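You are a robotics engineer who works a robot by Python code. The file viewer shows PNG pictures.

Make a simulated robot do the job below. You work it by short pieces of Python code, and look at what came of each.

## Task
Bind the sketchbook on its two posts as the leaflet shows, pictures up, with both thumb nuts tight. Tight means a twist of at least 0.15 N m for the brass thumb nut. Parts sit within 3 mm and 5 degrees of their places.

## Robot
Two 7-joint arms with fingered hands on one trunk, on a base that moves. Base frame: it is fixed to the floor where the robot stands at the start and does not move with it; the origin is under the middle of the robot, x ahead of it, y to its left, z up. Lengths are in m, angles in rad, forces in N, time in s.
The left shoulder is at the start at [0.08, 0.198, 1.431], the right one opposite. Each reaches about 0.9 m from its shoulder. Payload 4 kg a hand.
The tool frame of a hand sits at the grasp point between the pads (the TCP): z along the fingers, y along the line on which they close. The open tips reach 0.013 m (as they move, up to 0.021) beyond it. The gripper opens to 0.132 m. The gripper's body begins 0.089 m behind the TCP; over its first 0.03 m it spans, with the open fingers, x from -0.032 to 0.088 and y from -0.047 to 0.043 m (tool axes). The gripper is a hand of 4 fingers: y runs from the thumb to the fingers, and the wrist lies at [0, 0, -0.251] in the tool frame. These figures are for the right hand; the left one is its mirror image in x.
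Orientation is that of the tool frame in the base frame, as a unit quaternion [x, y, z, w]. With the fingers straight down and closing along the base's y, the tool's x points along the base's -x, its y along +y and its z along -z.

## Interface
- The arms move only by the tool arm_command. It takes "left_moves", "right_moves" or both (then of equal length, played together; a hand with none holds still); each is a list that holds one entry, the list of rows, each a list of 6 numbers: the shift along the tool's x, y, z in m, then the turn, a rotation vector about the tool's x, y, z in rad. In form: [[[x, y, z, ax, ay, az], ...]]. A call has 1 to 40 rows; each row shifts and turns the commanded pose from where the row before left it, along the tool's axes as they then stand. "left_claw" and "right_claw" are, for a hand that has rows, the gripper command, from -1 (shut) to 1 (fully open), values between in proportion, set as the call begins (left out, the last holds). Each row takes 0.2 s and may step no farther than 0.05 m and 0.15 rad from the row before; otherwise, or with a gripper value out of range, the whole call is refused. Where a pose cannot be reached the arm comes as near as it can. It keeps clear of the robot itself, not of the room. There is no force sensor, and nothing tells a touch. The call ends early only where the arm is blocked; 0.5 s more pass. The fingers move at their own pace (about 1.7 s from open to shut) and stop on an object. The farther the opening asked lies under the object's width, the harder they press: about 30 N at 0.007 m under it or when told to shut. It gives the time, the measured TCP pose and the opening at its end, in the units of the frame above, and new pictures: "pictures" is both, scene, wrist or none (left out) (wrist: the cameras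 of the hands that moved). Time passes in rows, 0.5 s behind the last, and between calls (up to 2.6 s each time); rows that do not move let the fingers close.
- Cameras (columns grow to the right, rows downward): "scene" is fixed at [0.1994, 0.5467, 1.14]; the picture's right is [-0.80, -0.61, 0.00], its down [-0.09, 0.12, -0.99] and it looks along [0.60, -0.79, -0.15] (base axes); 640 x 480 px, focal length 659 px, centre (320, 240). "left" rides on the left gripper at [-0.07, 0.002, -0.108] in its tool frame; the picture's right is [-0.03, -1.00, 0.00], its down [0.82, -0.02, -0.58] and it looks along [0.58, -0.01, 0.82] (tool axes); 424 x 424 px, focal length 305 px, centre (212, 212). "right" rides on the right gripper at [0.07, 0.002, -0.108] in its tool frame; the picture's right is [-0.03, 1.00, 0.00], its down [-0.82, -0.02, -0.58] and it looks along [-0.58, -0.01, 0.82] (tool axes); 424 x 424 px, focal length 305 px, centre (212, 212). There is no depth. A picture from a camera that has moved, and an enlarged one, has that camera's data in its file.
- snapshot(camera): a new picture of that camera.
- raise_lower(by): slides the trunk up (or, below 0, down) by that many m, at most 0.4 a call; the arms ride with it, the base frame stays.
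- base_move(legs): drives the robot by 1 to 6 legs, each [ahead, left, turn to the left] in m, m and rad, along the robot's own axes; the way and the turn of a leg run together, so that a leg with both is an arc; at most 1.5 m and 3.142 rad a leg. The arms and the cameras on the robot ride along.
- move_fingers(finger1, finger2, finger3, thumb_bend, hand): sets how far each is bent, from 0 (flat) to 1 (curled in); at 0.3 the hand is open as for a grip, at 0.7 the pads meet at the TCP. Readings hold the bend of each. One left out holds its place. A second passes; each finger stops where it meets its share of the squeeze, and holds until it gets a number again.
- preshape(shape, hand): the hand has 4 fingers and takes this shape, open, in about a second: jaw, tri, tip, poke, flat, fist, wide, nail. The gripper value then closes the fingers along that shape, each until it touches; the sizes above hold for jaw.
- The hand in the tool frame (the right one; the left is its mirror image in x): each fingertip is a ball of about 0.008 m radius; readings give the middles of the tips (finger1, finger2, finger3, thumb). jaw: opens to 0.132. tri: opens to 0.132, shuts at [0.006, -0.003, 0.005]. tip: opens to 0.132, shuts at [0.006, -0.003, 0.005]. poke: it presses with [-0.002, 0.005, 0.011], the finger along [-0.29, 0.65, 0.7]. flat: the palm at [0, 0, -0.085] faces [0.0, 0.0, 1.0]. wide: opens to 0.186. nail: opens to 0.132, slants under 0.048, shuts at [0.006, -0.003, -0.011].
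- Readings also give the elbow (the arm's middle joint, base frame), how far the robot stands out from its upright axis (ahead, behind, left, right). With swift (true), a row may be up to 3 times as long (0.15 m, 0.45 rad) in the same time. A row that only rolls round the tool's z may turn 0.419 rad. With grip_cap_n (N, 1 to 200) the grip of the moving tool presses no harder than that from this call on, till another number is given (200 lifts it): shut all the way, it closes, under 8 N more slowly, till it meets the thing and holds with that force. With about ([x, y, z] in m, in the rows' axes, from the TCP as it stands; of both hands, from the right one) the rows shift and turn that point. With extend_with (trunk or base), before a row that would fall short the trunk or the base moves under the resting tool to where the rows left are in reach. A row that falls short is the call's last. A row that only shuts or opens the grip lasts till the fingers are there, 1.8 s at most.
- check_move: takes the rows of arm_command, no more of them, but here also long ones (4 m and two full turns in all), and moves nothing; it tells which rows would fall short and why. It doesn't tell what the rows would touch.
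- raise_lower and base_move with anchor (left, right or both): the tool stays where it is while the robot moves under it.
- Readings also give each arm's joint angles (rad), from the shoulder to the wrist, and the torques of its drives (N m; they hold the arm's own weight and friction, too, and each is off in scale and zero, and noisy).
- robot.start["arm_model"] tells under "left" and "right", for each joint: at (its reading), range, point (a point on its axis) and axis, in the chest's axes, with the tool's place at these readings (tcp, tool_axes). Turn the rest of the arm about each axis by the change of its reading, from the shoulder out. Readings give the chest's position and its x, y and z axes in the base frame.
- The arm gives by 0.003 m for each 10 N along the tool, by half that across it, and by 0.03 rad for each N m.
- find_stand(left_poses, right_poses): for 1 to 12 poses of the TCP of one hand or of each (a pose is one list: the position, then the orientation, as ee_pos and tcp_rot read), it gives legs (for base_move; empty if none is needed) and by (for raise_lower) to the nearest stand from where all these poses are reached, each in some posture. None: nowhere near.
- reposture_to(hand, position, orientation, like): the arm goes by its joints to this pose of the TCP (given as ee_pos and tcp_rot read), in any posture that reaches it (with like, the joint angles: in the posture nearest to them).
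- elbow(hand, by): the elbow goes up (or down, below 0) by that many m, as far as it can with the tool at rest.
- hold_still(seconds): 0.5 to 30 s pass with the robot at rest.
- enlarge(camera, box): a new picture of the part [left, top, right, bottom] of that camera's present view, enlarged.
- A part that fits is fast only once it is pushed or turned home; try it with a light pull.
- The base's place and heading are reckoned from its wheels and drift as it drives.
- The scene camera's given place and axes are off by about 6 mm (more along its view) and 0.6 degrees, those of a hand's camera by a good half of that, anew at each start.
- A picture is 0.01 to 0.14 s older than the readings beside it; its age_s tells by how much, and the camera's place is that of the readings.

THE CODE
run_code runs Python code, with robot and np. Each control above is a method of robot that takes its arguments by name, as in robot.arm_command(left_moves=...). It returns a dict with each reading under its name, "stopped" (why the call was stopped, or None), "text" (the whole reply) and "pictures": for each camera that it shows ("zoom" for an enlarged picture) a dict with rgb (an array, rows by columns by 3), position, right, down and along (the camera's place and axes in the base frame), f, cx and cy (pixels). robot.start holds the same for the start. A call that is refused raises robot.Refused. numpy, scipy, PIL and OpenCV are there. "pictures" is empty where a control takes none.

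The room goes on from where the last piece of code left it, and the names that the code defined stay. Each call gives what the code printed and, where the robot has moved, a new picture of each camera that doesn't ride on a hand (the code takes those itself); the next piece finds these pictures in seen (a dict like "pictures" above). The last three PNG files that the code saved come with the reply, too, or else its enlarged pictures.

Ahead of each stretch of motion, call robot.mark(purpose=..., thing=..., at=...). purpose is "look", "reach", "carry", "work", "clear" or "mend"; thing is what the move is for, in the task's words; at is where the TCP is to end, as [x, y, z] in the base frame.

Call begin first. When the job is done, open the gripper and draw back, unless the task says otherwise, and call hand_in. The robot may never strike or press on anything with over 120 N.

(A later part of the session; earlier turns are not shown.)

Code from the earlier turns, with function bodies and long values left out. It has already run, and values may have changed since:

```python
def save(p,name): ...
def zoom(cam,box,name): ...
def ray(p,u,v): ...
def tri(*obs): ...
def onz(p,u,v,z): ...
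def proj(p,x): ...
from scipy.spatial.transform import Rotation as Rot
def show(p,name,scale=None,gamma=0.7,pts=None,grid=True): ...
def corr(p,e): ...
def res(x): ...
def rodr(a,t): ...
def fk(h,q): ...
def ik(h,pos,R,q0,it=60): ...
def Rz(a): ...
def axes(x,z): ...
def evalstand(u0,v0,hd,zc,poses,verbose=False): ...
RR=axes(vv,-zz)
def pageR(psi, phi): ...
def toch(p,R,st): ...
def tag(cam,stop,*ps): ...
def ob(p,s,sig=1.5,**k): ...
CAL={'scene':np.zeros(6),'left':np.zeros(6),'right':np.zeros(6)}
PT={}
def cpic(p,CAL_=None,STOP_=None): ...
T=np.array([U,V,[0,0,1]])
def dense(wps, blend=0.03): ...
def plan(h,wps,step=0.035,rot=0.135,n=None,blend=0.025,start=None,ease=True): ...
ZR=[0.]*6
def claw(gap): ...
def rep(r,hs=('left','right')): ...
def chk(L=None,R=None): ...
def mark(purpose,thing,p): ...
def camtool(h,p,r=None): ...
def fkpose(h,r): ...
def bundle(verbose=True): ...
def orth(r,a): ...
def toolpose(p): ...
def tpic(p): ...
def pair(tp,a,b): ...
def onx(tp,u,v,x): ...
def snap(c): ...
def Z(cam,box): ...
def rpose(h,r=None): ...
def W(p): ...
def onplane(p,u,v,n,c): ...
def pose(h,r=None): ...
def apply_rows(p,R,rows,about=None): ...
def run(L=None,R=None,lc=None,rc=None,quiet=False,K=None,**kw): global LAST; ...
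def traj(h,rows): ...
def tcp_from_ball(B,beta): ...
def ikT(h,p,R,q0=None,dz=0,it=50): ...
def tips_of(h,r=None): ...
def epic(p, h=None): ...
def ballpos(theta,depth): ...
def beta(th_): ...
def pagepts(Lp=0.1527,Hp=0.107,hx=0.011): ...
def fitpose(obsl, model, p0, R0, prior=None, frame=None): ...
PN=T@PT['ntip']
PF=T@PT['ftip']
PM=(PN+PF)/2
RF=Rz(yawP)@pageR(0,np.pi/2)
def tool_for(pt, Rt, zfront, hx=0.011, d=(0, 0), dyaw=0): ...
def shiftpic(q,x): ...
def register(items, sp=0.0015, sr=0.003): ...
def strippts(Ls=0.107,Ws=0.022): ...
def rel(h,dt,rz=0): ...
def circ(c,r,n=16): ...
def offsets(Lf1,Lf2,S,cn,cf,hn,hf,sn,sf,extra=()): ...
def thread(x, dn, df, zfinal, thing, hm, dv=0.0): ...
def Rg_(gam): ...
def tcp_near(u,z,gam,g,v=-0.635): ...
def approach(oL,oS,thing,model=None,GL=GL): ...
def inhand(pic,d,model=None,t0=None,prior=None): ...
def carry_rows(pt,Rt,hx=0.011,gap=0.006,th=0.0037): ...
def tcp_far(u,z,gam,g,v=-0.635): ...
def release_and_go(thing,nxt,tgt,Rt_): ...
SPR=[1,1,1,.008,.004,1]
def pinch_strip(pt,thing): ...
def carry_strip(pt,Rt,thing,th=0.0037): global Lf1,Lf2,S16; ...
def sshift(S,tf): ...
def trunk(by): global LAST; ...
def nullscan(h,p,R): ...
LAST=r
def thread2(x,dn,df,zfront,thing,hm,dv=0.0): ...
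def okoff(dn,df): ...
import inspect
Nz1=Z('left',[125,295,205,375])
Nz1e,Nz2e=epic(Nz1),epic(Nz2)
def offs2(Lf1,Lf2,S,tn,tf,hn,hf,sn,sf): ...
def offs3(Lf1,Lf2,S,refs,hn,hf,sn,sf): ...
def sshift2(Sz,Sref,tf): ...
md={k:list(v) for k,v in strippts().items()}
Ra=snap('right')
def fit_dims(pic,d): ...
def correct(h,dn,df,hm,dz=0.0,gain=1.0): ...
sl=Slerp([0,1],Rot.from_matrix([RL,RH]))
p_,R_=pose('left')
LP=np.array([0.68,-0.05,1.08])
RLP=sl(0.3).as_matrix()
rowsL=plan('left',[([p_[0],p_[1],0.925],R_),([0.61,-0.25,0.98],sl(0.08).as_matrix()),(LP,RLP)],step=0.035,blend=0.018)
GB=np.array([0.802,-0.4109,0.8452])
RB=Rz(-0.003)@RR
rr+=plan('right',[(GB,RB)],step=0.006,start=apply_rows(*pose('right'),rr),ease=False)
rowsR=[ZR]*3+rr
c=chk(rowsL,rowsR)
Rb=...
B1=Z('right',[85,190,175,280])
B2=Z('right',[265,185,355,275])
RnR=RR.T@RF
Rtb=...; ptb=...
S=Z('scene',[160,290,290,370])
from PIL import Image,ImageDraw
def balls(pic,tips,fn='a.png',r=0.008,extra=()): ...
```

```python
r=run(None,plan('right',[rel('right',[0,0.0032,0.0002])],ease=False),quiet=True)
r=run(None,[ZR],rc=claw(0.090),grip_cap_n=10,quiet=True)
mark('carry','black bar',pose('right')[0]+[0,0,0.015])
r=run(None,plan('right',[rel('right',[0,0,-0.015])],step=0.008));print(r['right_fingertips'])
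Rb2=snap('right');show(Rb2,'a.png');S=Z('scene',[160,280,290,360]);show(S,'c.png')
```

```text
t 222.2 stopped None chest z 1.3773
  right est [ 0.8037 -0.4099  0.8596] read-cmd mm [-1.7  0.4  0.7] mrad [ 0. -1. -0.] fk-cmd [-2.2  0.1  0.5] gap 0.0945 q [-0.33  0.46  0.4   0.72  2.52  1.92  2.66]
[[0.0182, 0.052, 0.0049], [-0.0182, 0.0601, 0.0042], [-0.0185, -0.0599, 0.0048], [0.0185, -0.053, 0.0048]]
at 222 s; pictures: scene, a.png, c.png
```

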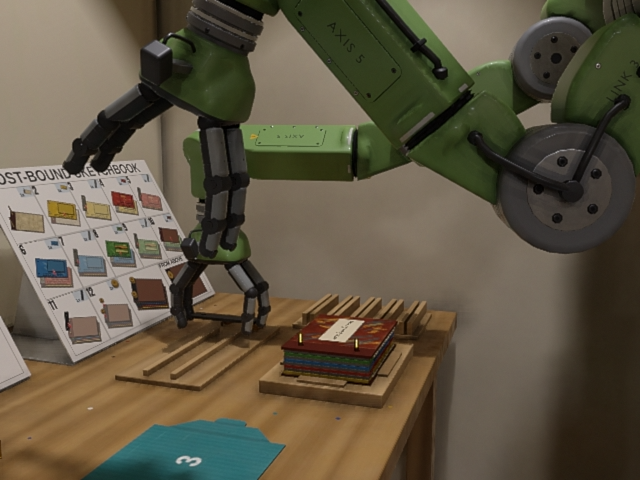

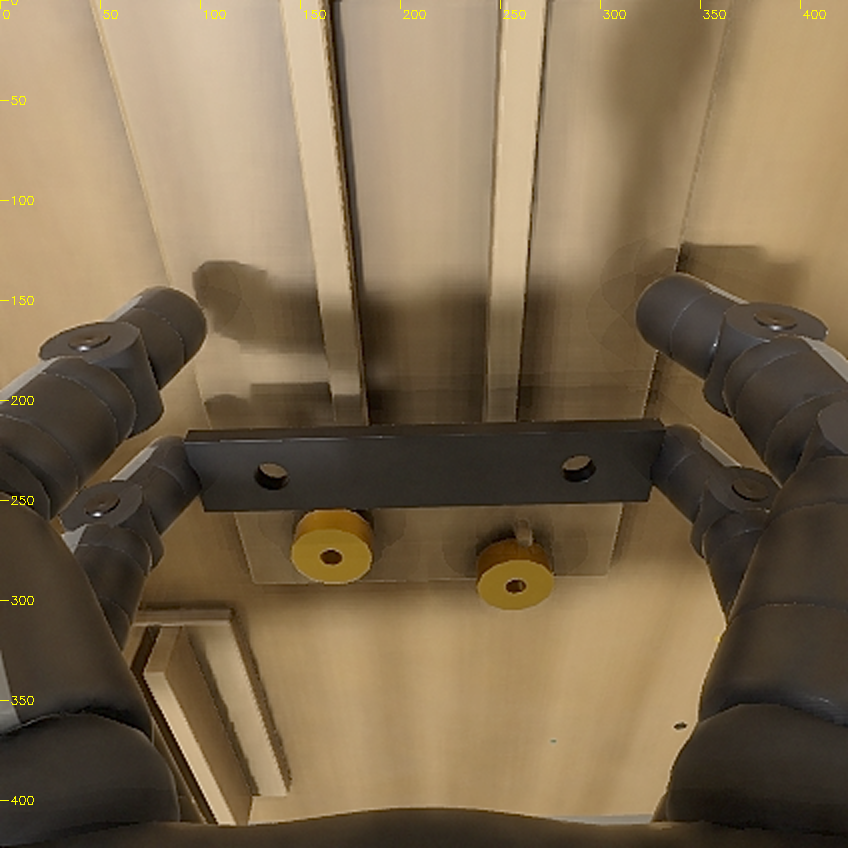

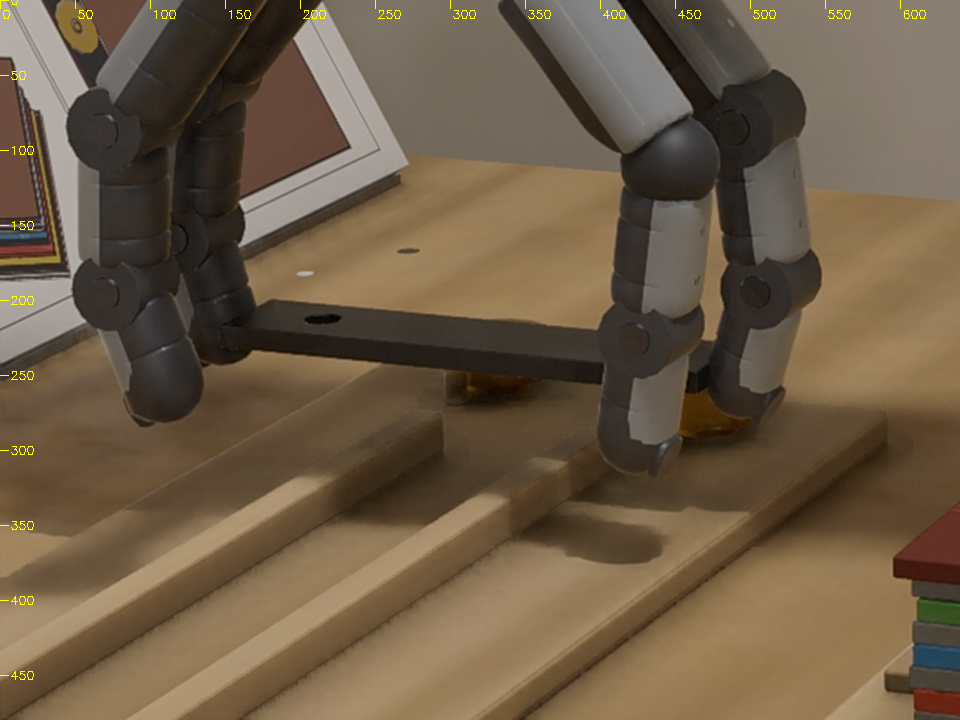

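```python
ptb,Rtb=fitpose([(tpic(Rb2),2,dict(SB=(183,444),ST=(665,430),FB=(206,512),FT=(647,501),hB=(272,477),hT=(579,469)))],md,np.array([-0.018,0,0.003]),RnR,frame='own',prior=SPR)
print(ptb,Rot.from_matrix(Rtb@RnR.T).as_rotvec())
tg,Rg=tool_for(ptb,Rtb,PM[2]+0.005+0.006,hx=0,d=(-0.0003,0.0005))
p_,R_=pose('right')
rows=plan('right',[(p_+[-0.02,0.005,0.065],R_),(tg+[0.025,-0.012,0.028],Rg),(tg+[0,0,0.012],Rg),(tg,Rg)],step=0.03,blend=0.014)
c=chk(None,rows);print(tg)
if 'every row is in reach' in c['text'] and -0.001<ptb[2]<0.0045:
    mark('carry','black bar',tg);r=run(None,rows)
    Rf1=Z('right',[85,150,195,260]);Rf2=Z('right',[235,145,345,255]);show(Rf1,'a.png');show(Rf2,'b.png');S16=Z('scene',[270,305,390,395]);show(S16,'c.png')
```

```text
fit res [ 0.1 -0.9  0.1 -0.5  0.2  0.7  0.1  0.5 -0.1  0.2 -0.5  0.1  0.   0.  -0.   0.1  0.2 -0. ]
[-0.0177  0.0006 -0.0006] [ 0.0009  0.0006 -0.0062]
every row is in reach
right fingertips at the last pose, as now bent (base frame): [[0.693, -0.033, 0.897], [0.712, -0.065, 0.898], [0.598, -0.103, 0.898], [0.593, -0.067, 0.897]]
[ 0.5928 -0.2714  0.9027]
t 225.1 stopped None chest z 1.3812
  right est [ 0.5926 -0.2718  0.9028] read-cmd mm [-0.9 -1.7  0.7] mrad [-3.  3.  3.] fk-cmd [-0.6 -1.3  1. ] gap 0.0951 q [-0.78 -0.26  0.83  1.31  2.22  2.4   2.81]
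at 225 s; pictures: scene, a.png, b.png, c.png
```

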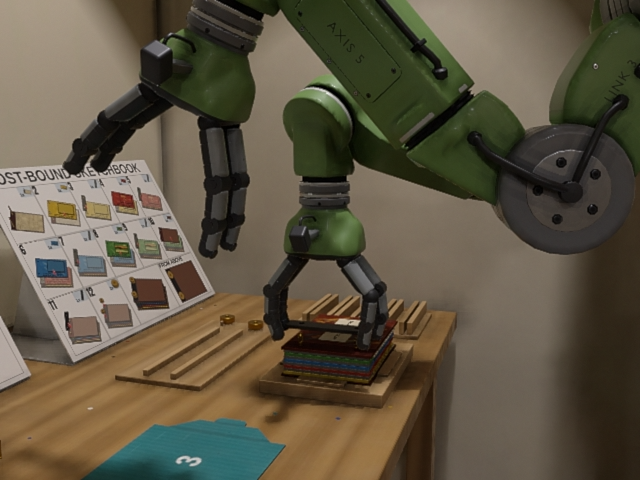

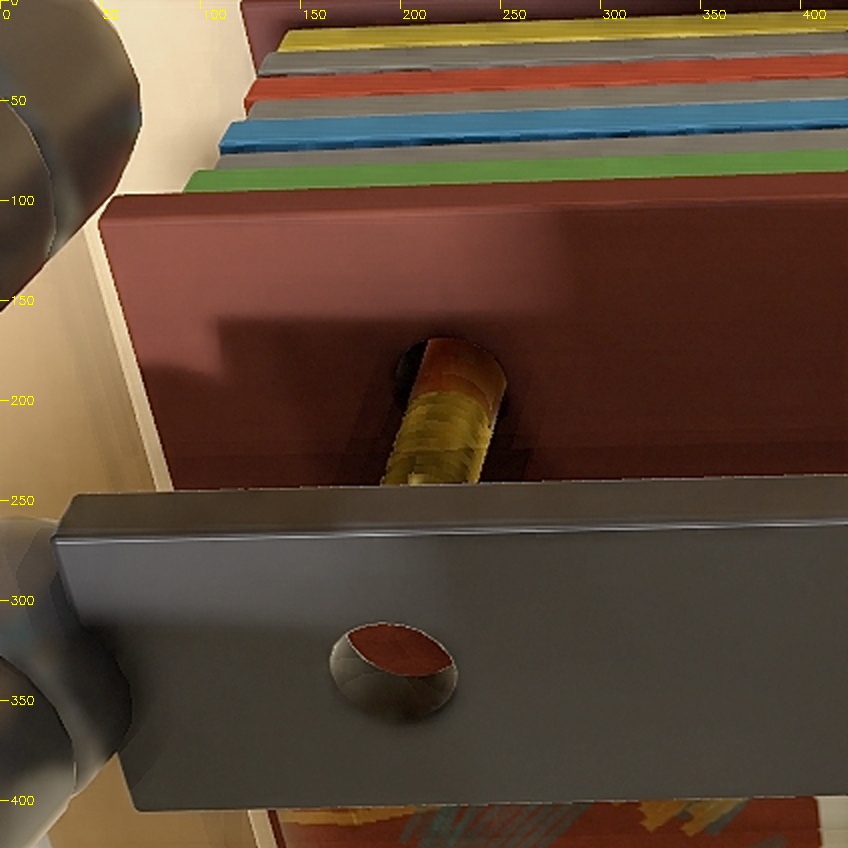

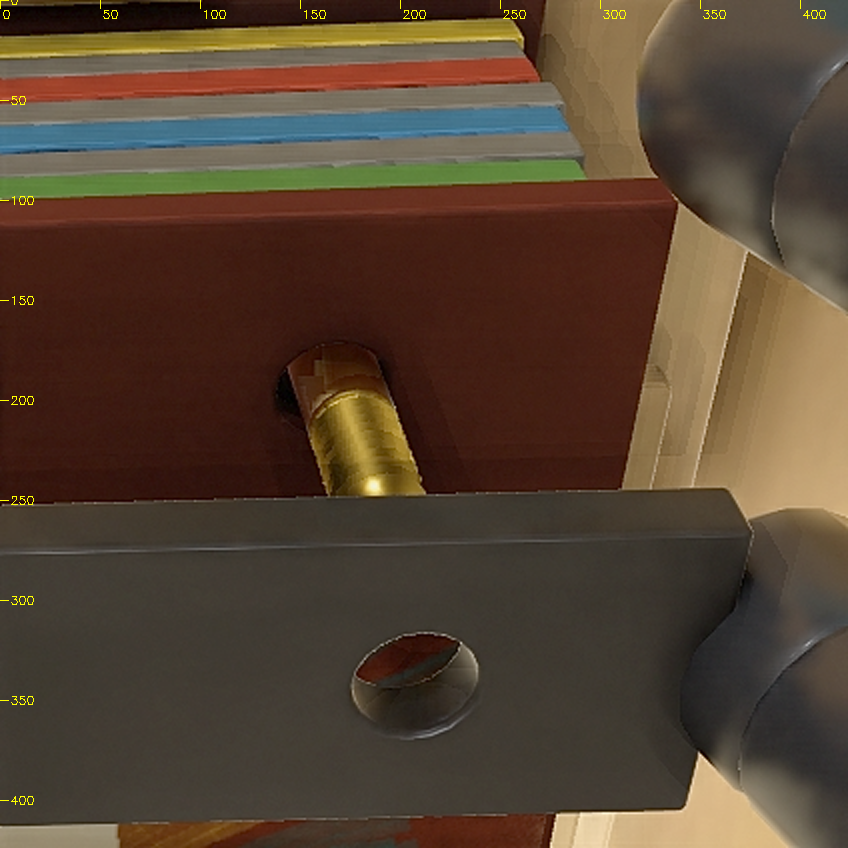

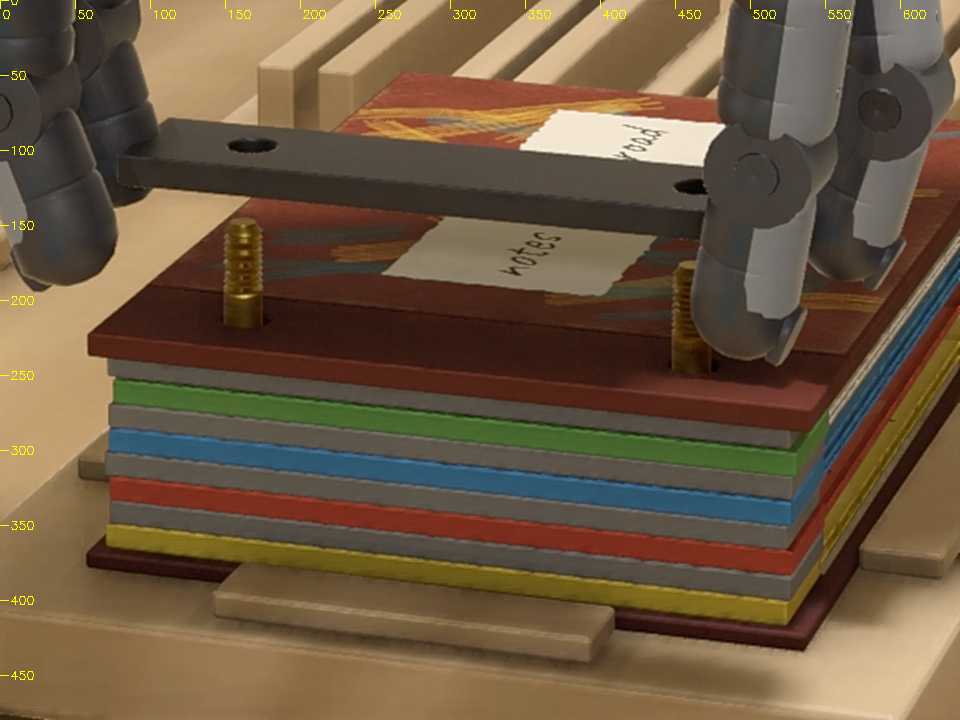

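```python
Rf1=Z('right',[80,130,205,255]);Rf2=Z('right',[225,125,350,250]);show(Rf1,'a.png');show(Rf2,'b.png')
```

```text
at 225 s; pictures: a.png, b.png
```

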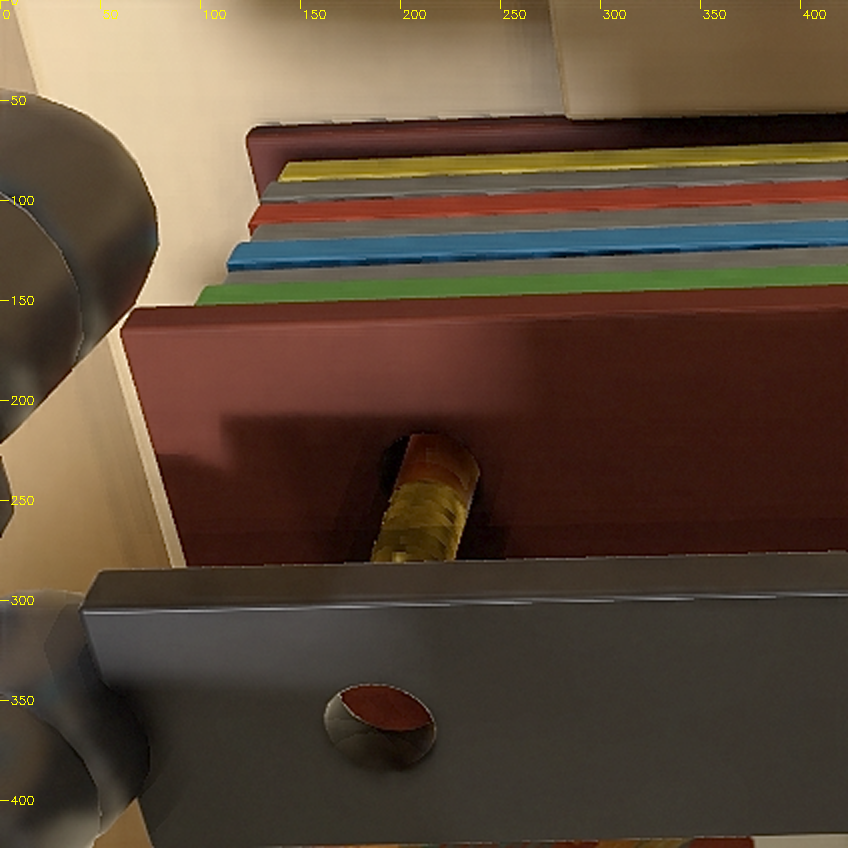

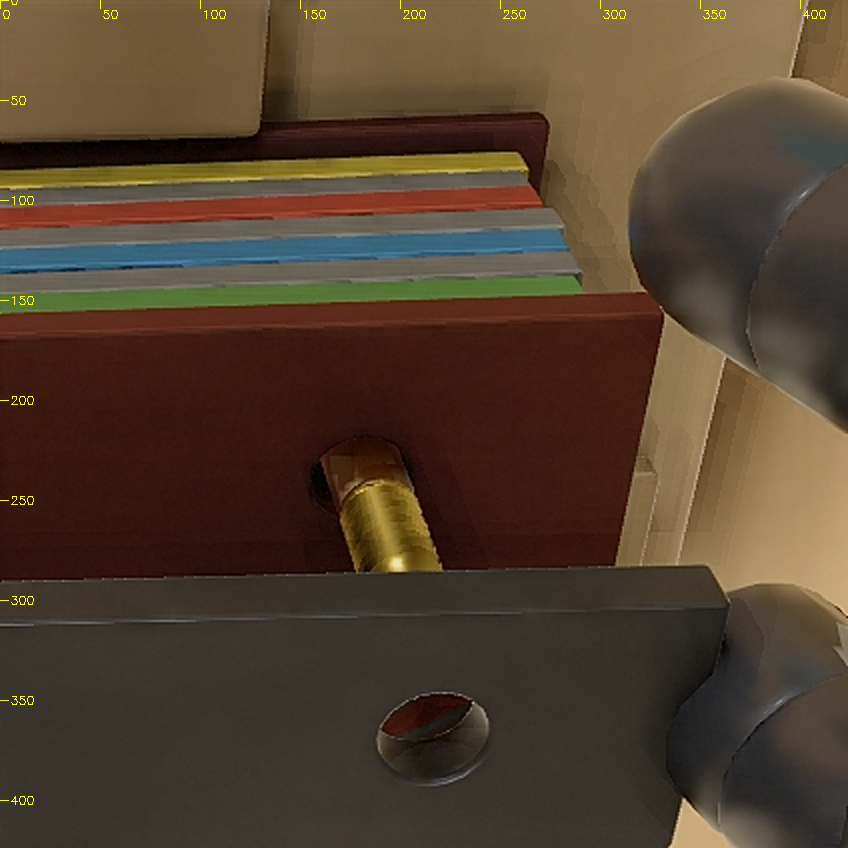

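```python
Sx=sshift(S16,(243,221))
x,dn,df,e1,e2=offs3(Rf1,Rf2,Sx,[(0,PT['cNL'],(246,139)),(1,PT['cFL'],(549,126))],(380,727),(433,738),(699.5,187),(253,145))
def ring(pic,e,rings,fn,s=2):
    h,w=pic['rgb'].shape[:2];im=Image.fromarray(pic['rgb']).resize((int(w*s),int(h*s)),Image.BICUBIC);d=ImageDraw.Draw(im)
    for c,r in rings:
        d.line([tuple(proj(e,T.T@(np.array(c)+[r*np.cos(w_),r*np.sin(w_),0]))*s) for w_ in np.linspace(0,2*np.pi,50)],fill=(0,255,0),width=1)
    im.save(fn)
ring(Rf1,e1,[(PN+[0,0,-0.012],0.003),(PN+[0,0,-0.016],0.003),(PN,0.0019)],'a.png');ring(Rf2,e2,[(PF+[0,0,-0.012],0.003),(PF+[0,0,-0.016],0.003),(PF,0.0019)],'b.png')
ring(S16,cpic(Sx),[(PF+[0,0,-0.012],0.003),(PF+[0,0,-0.016],0.003),(PF,0.0019),(PN+[0,0,-0.012],0.003),(PN,0.0019)],'c.png',1.5)
```

```text
scene shift px [3.7983 1.4491]
  reg shift mm [ 0.5 -4.4 -0.3] mrad [-0.7 -1.5 -3.1] res [ 0.1 -1.3 -0.1  1.4]
near hole - post [-0.1 -3.2 11.3] [0.0002, 0.0002] far [-0.2 -3.9 11.1] [0.0, 0.0]
at 225 s; pictures: a.png, b.png, c.png
```

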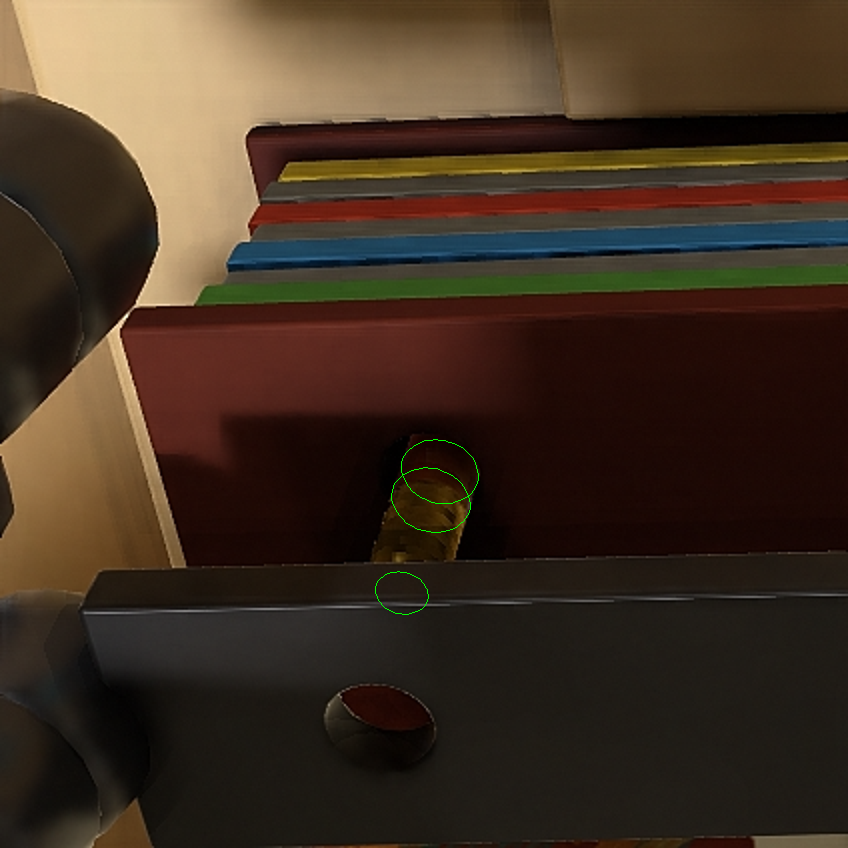

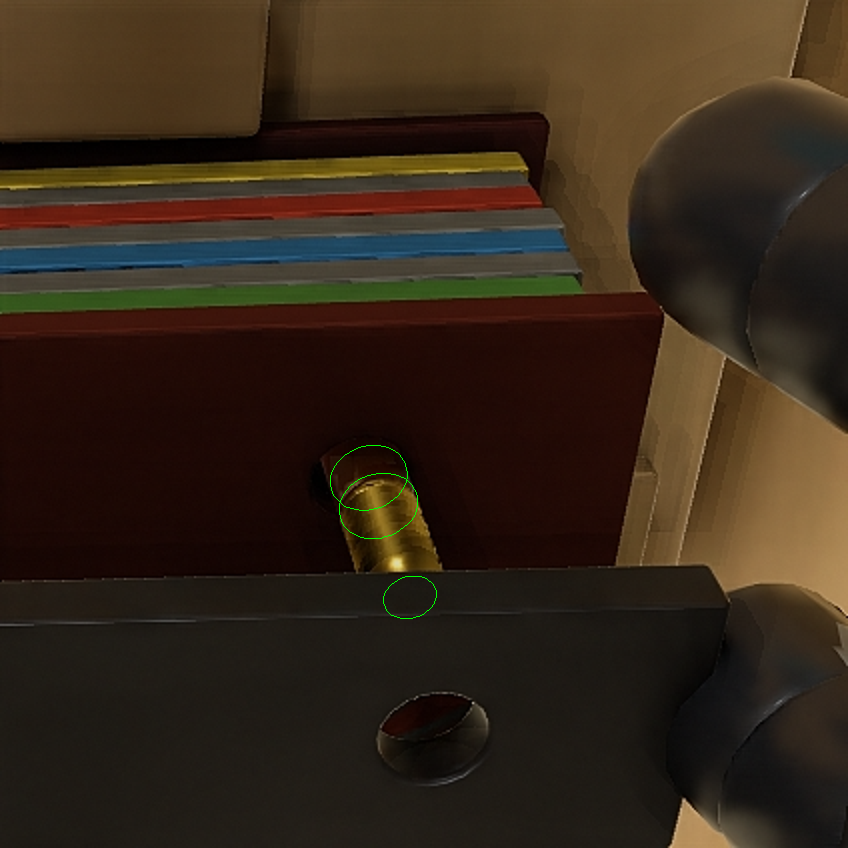

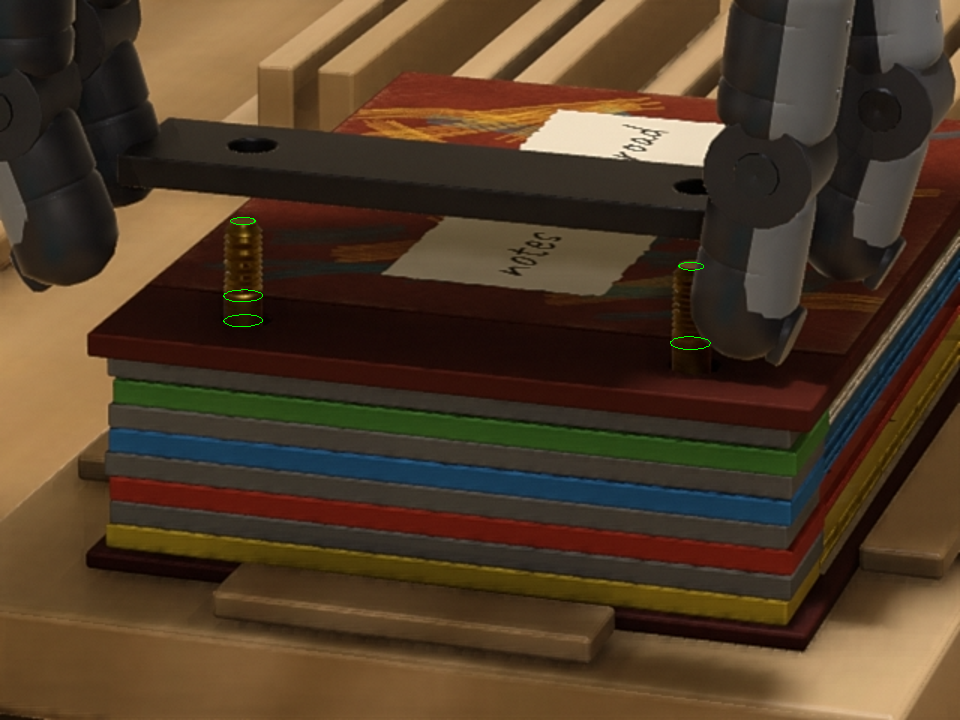

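```python
r=correct('right',dn,df,ptb,dz=-0.002,gain=0.85)
Rf1=Z('right',[80,130,205,255]);Rf2=Z('right',[225,125,350,250]);show(Rf1,'a.png');show(Rf2,'b.png');S16=Z('scene',[270,305,390,395]);show(S16,'c.png')
```

```text
t 225.6 stopped None chest z 1.3812
  right est [ 0.5929 -0.2691  0.9012] read-cmd mm [ 1.2 -1.2  1.3] mrad [-1.  3.  1.] fk-cmd [ 0.2 -0.8  1.2] gap 0.0951 q [-0.78 -0.25  0.82  1.3   2.23  2.4   2.81]
at 226 s; pictures: scene, a.png, b.png, c.png
```

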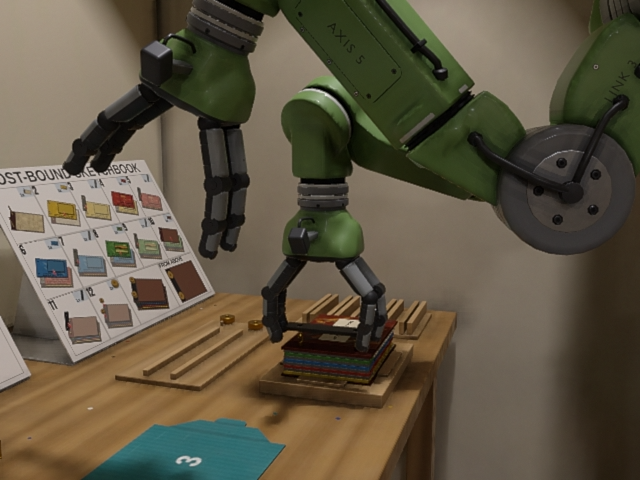

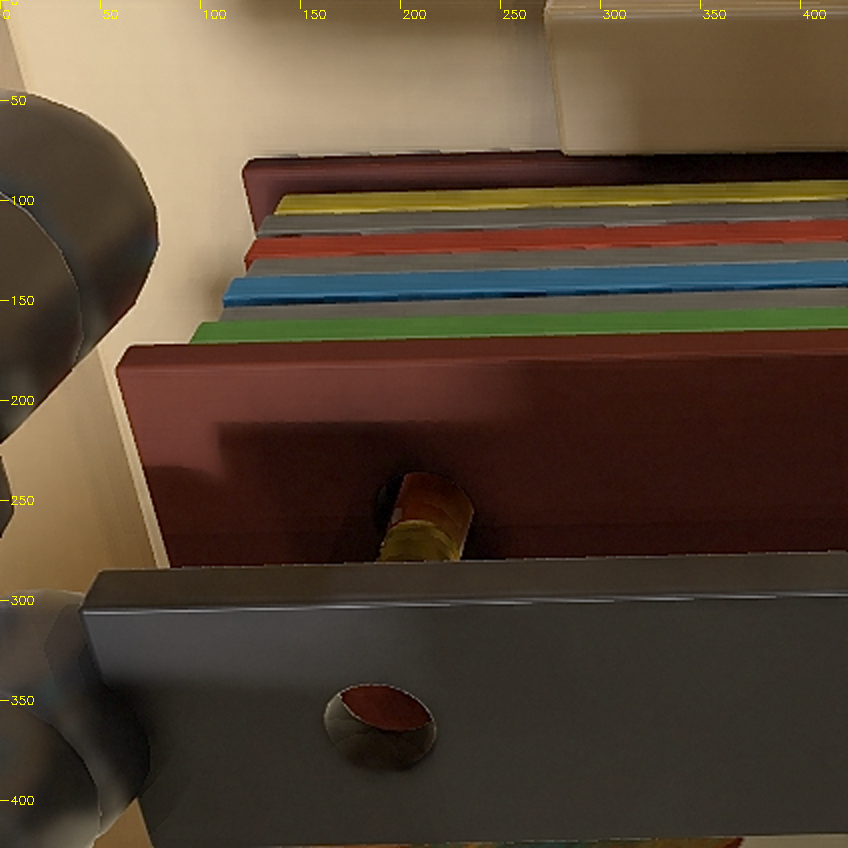

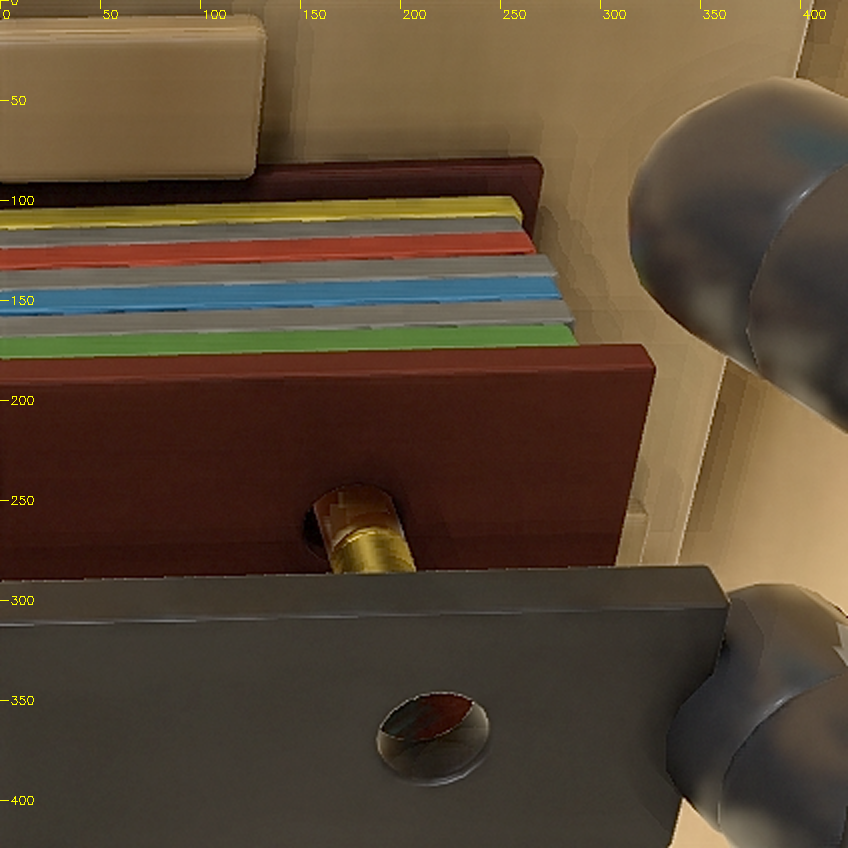

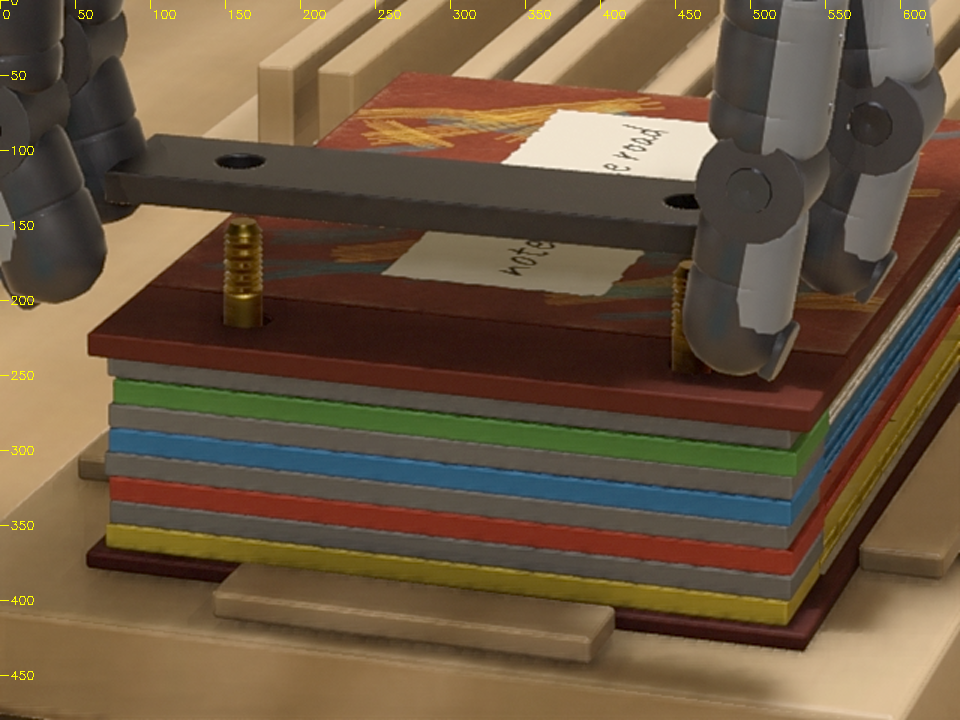

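```python
Sx=sshift(S16,(243,221))
x,dn,df,e1,e2=offs3(Rf1,Rf2,Sx,[(0,PT['cNL'],(243,171)),(1,PT['cFL'],(543,170))],(380,727),(433,738),(688,202),(241,161))
if max(np.abs(dn[:2]).max(),np.abs(df[:2]).max())<0.001:
    p_,R_=pose('right');d=(dn+df)/2
    q=p_+[-0.6*d[0],-0.6*d[1],-(d[2]+0.0019)]
    mark('carry','black bar',q)
    rows=plan('right',[([q[0],q[1],p_[2]-0.002],R_)],ease=False)
    rows+=plan('right',[(q,R_)],step=0.0035,start=apply_rows(p_,R_,rows),ease=False)
    r=run(None,rows)
    S17=Z('scene',[270,305,390,395]);show(S17,'c.png');Rb3=snap('right');show(Rb3,'a.png')
```

```text
scene shift px [3.7983 1.4491]
  reg shift mm [ 0.6 -4.1 -0.1] mrad [-0.7 -1.5 -2.9] res [ 0.1 -1.2 -0.1  1.3]
near hole - post [ 0.7 -0.4  9.8] [0.0, 0.0] far [ 0.5 -0.8  9.3] [0.0001, 0.0001]
t 226.9 stopped None chest z 1.3812
  right est [ 0.5926 -0.2688  0.8896] read-cmd mm [ 0.3 -0.1 -0.5] mrad [-1.  3.  1.] fk-cmd [-0.4  0.5 -0.4] gap 0.0951 q [-0.79 -0.23  0.77  1.31  2.27  2.35  2.85]
at 227 s; pictures: scene, c.png, a.png
```

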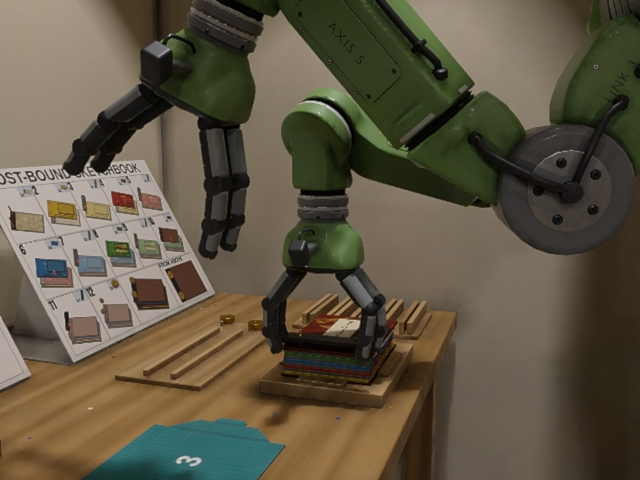

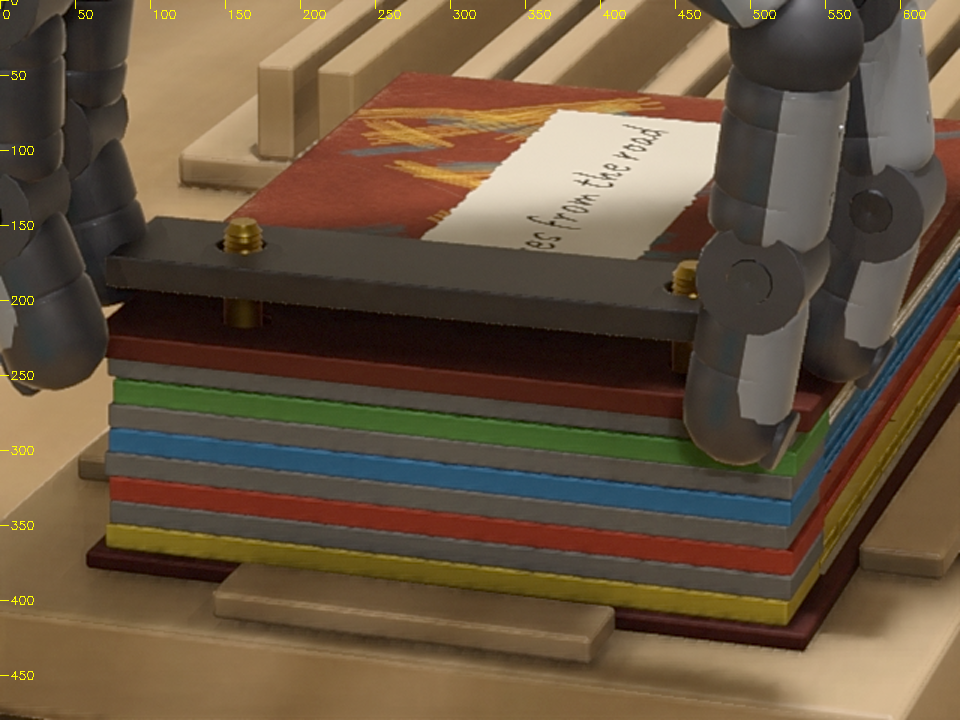

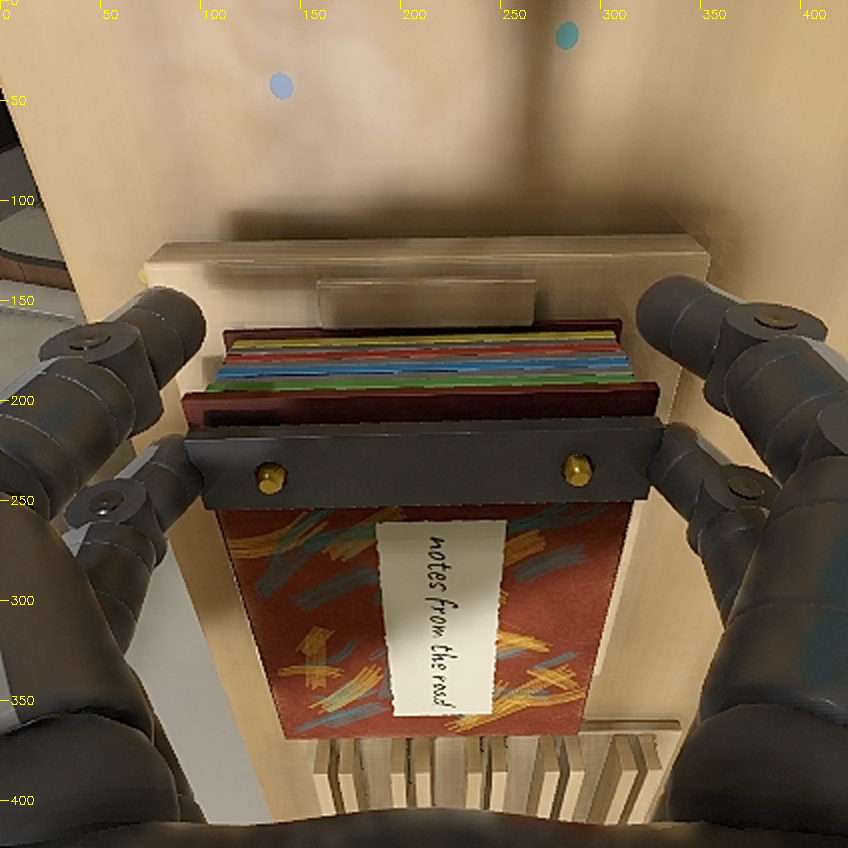

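```python
p_,R_=pose('right')
mark('clear','black bar',p_+[0,0,0.03])
r=run(None,[ZR,ZR]+plan('right',[(p_+[0,-0.001,0.03],R_)],step=0.02),rc=claw(0.122))
S17=Z('scene',[270,305,390,395]);show(S17,'c.png');Rb4=snap('right');show(Rb4,'a.png')
# nut size from the close pictures
c=T@onz(Nz1e,343/2,495/2,0.841)
ring(Nz1,Nz1e,[(c,0.0122),(c-[0,0,0.010],0.0122),(c,0.0033)],'b.png')
```

```text
t 229.1 stopped None chest z 1.3812
  right est [ 0.5934 -0.2697  0.9195] read-cmd mm [ 3.2  0.2 -0.1] mrad [-1. -1.  0.] fk-cmd [0.9 0.8 0.5] gap 0.1172 q [-0.78 -0.26  0.88  1.3   2.17  2.48  2.75]
at 229 s; pictures: scene, c.png, a.png, b.png
```

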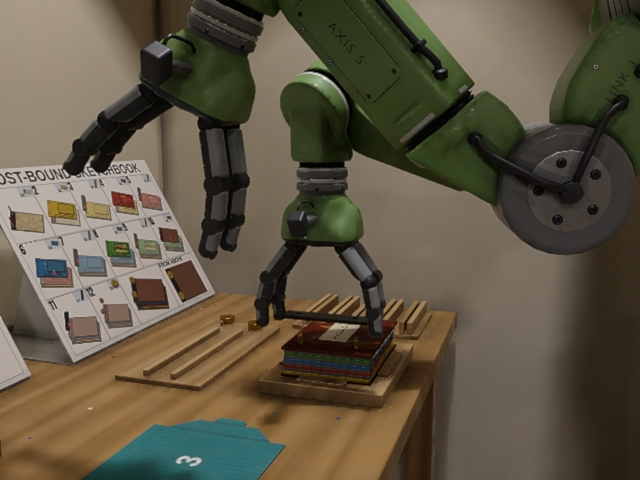

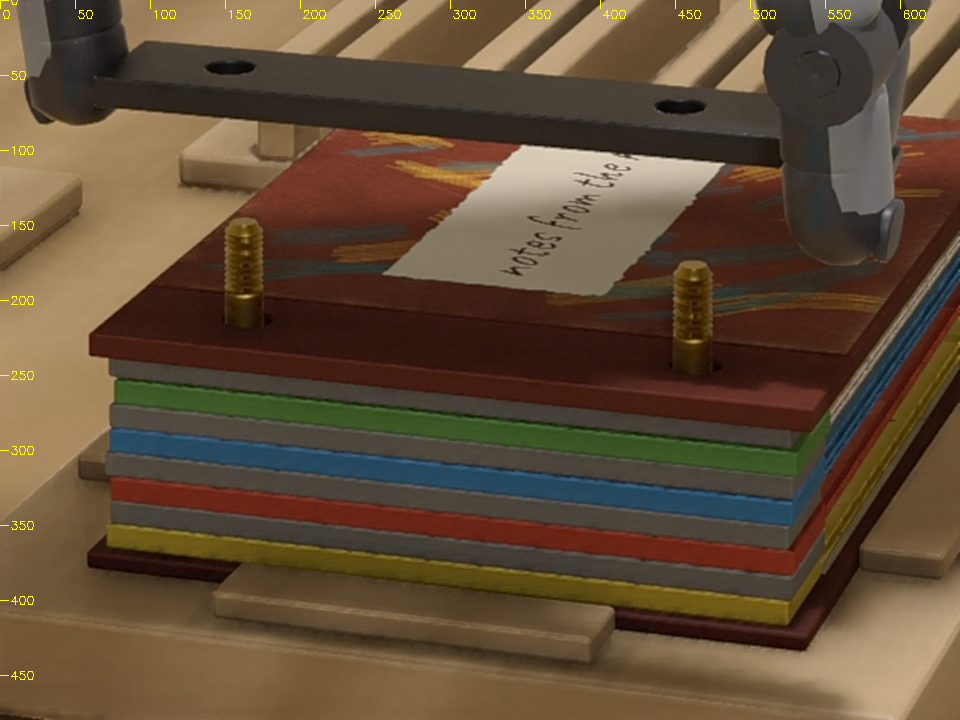

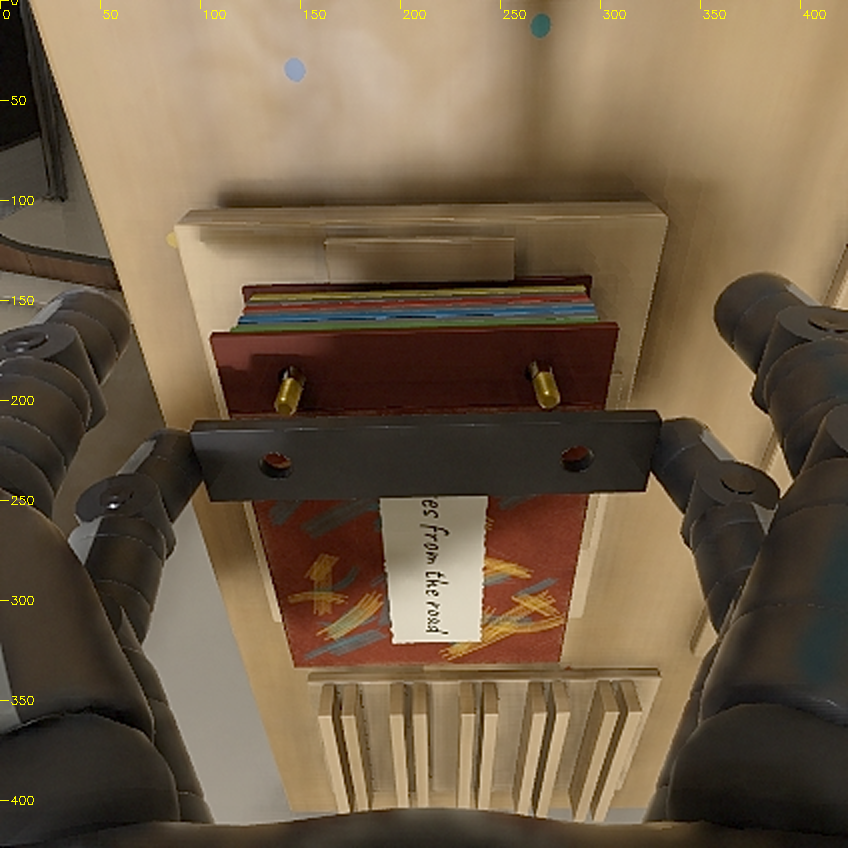

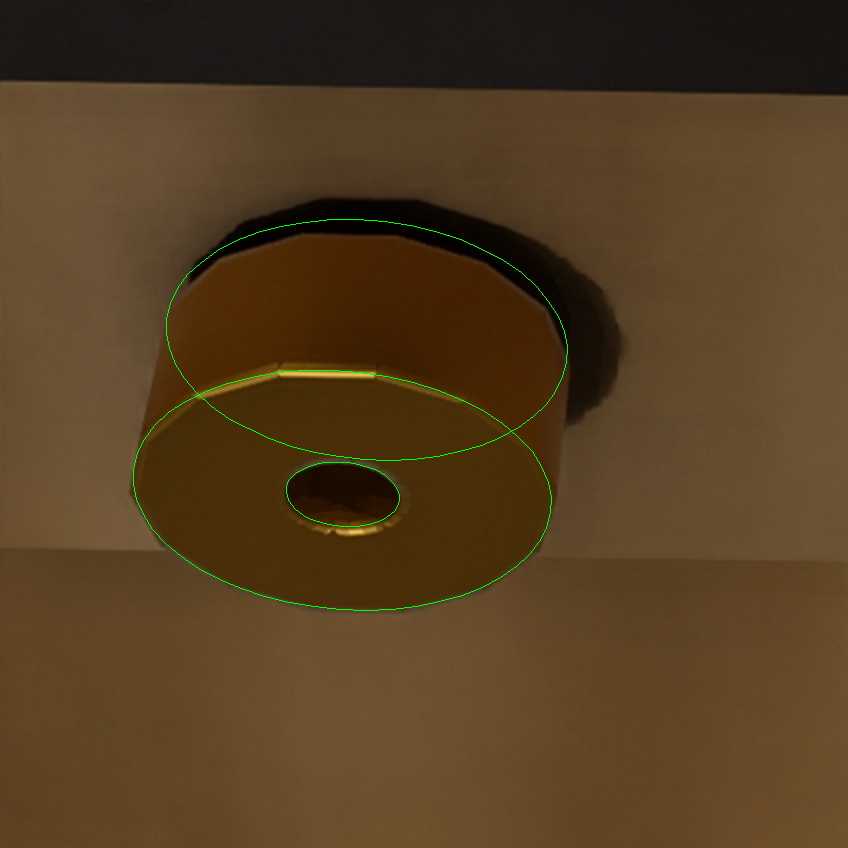

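```python
print(LAST['text']);print(LAST['right_bend'],LAST['right_fingertips'])
Rb5=snap('right');show(Rb5,'a.png');S=Z('scene',[245,260,405,380]);show(S,'c.png')
```

```text
clock: 229.1
left_ee_pos: [0.6629, 0.1688, 1.0786]
left_tcp_rot: [0.789, -0.568, 0.138, -0.189]
left_finger_gap: 0.1322
left_shape: jaw
left_bend: [0.3, 0.3, 0.3, 0.3]
left_fingertips: [[-0.0178, 0.0732, 0.0061], [0.0179, 0.0736, 0.0064], [0.0174, -0.0727, 0.0063], [-0.0177, -0.0744, 0.0062]]
left_joint angles: [0.394, -0.613, 0.925, 2.117, 2.196, 2.576, -1.18]
left_joint torques: [0.49, 3.32, 8.52, 5.11, 0.06, -0.2, 0.0]
left_elbow: [0.356, 0.0215, 1.0942]
right_ee_pos: [0.6508, -0.0639, 0.9195]
right_tcp_rot: [0.581, 0.814, -0.001, 0.001]
right_finger_gap: 0.1172
right_shape: jaw
right_bend: [0.33, 0.38, 0.38, 0.34]
right_fingertips: [[0.0178, 0.0684, 0.0049], [-0.0182, 0.0609, 0.0065], [-0.018, -0.0606, 0.0072], [0.0184, -0.069, 0.0056]]
right_joint angles: [-0.785, -0.262, 0.876, 1.3, 2.175, 2.475, 2.752]
right_joint torques: [-0.07, 8.81, 10.2, 6.11, -0.15, 0.16, 0.01]
right_elbow: [0.463, -0.2996, 1.1042]
right joints allow a turn about the tool's z of: [0.524, -5.934]
trunk travel left (down, up): [-0.787, 0.053]
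robot x, y, heading: [0.3085, -0.179, 0.125]
stands out: [0.475, 0.275, 0.386, 0.312]
chest position: [0.3118, -0.1779, 1.3812]
chest axes: [[0.9925, 0.1218, -0.0011], [-0.1218, 0.9925, -0.0007], [0.001, 0.0009, 1.0]]
[0.33, 0.38, 0.38, 0.34] [[0.0178, 0.0684, 0.0049], [-0.0182, 0.0609, 0.0065], [-0.018, -0.0606, 0.0072], [0.0184, -0.069, 0.0056]]
at 229 s; pictures: a.png, c.png
```

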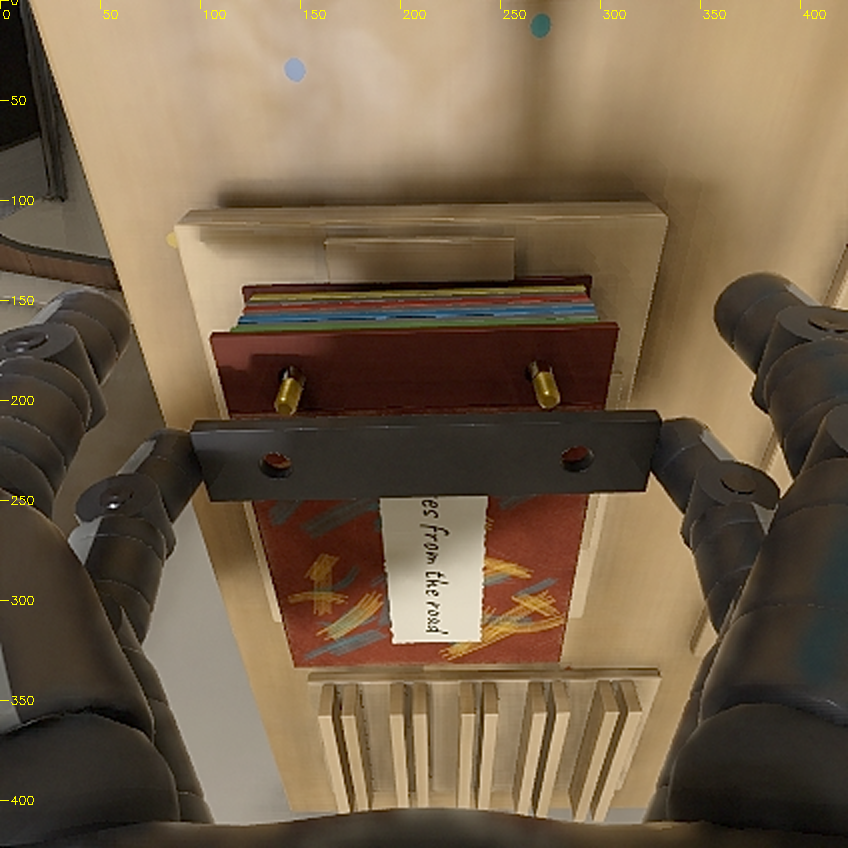

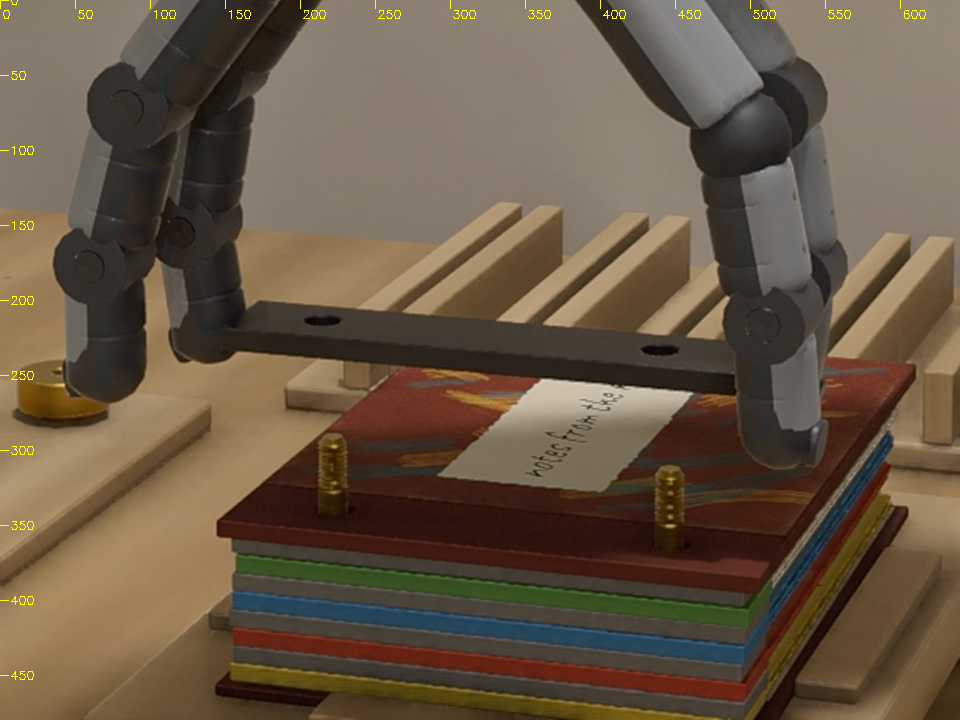

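```python
p_,R_=pose('right');q=p_+[0,0.001,-0.0195]
mark('mend','black bar',q)
r=run(None,[ZR]+plan('right',[(q,R_)],step=0.009),rc=claw(0.092),grip_cap_n=10);print(r['right_bend'],r['right_fingertips'])
Rf1=Z('right',[80,130,205,255]);Rf2=Z('right',[225,125,350,250]);show(Rf1,'a.png');show(Rf2,'b.png');S16=Z('scene',[270,305,390,395]);show(S16,'c.png')
```

```text
t 231.6 stopped None chest z 1.3812
  right est [ 0.5934 -0.2689  0.8998] read-cmd mm [ 0.1 -0.9 -1. ] mrad [-0.  2.  0.] fk-cmd [-0.6 -0.  -0. ] gap 0.0915 q [-0.79 -0.24  0.8   1.31  2.23  2.4   2.81]
[0.42, 0.42, 0.42, 0.43] [[0.0168, 0.0545, 0.0051], [-0.0185, 0.0547, 0.005], [-0.0173, -0.0532, 0.0059], [0.0182, -0.0536, 0.005]]
at 232 s; pictures: scene, a.png, b.png, c.png
```

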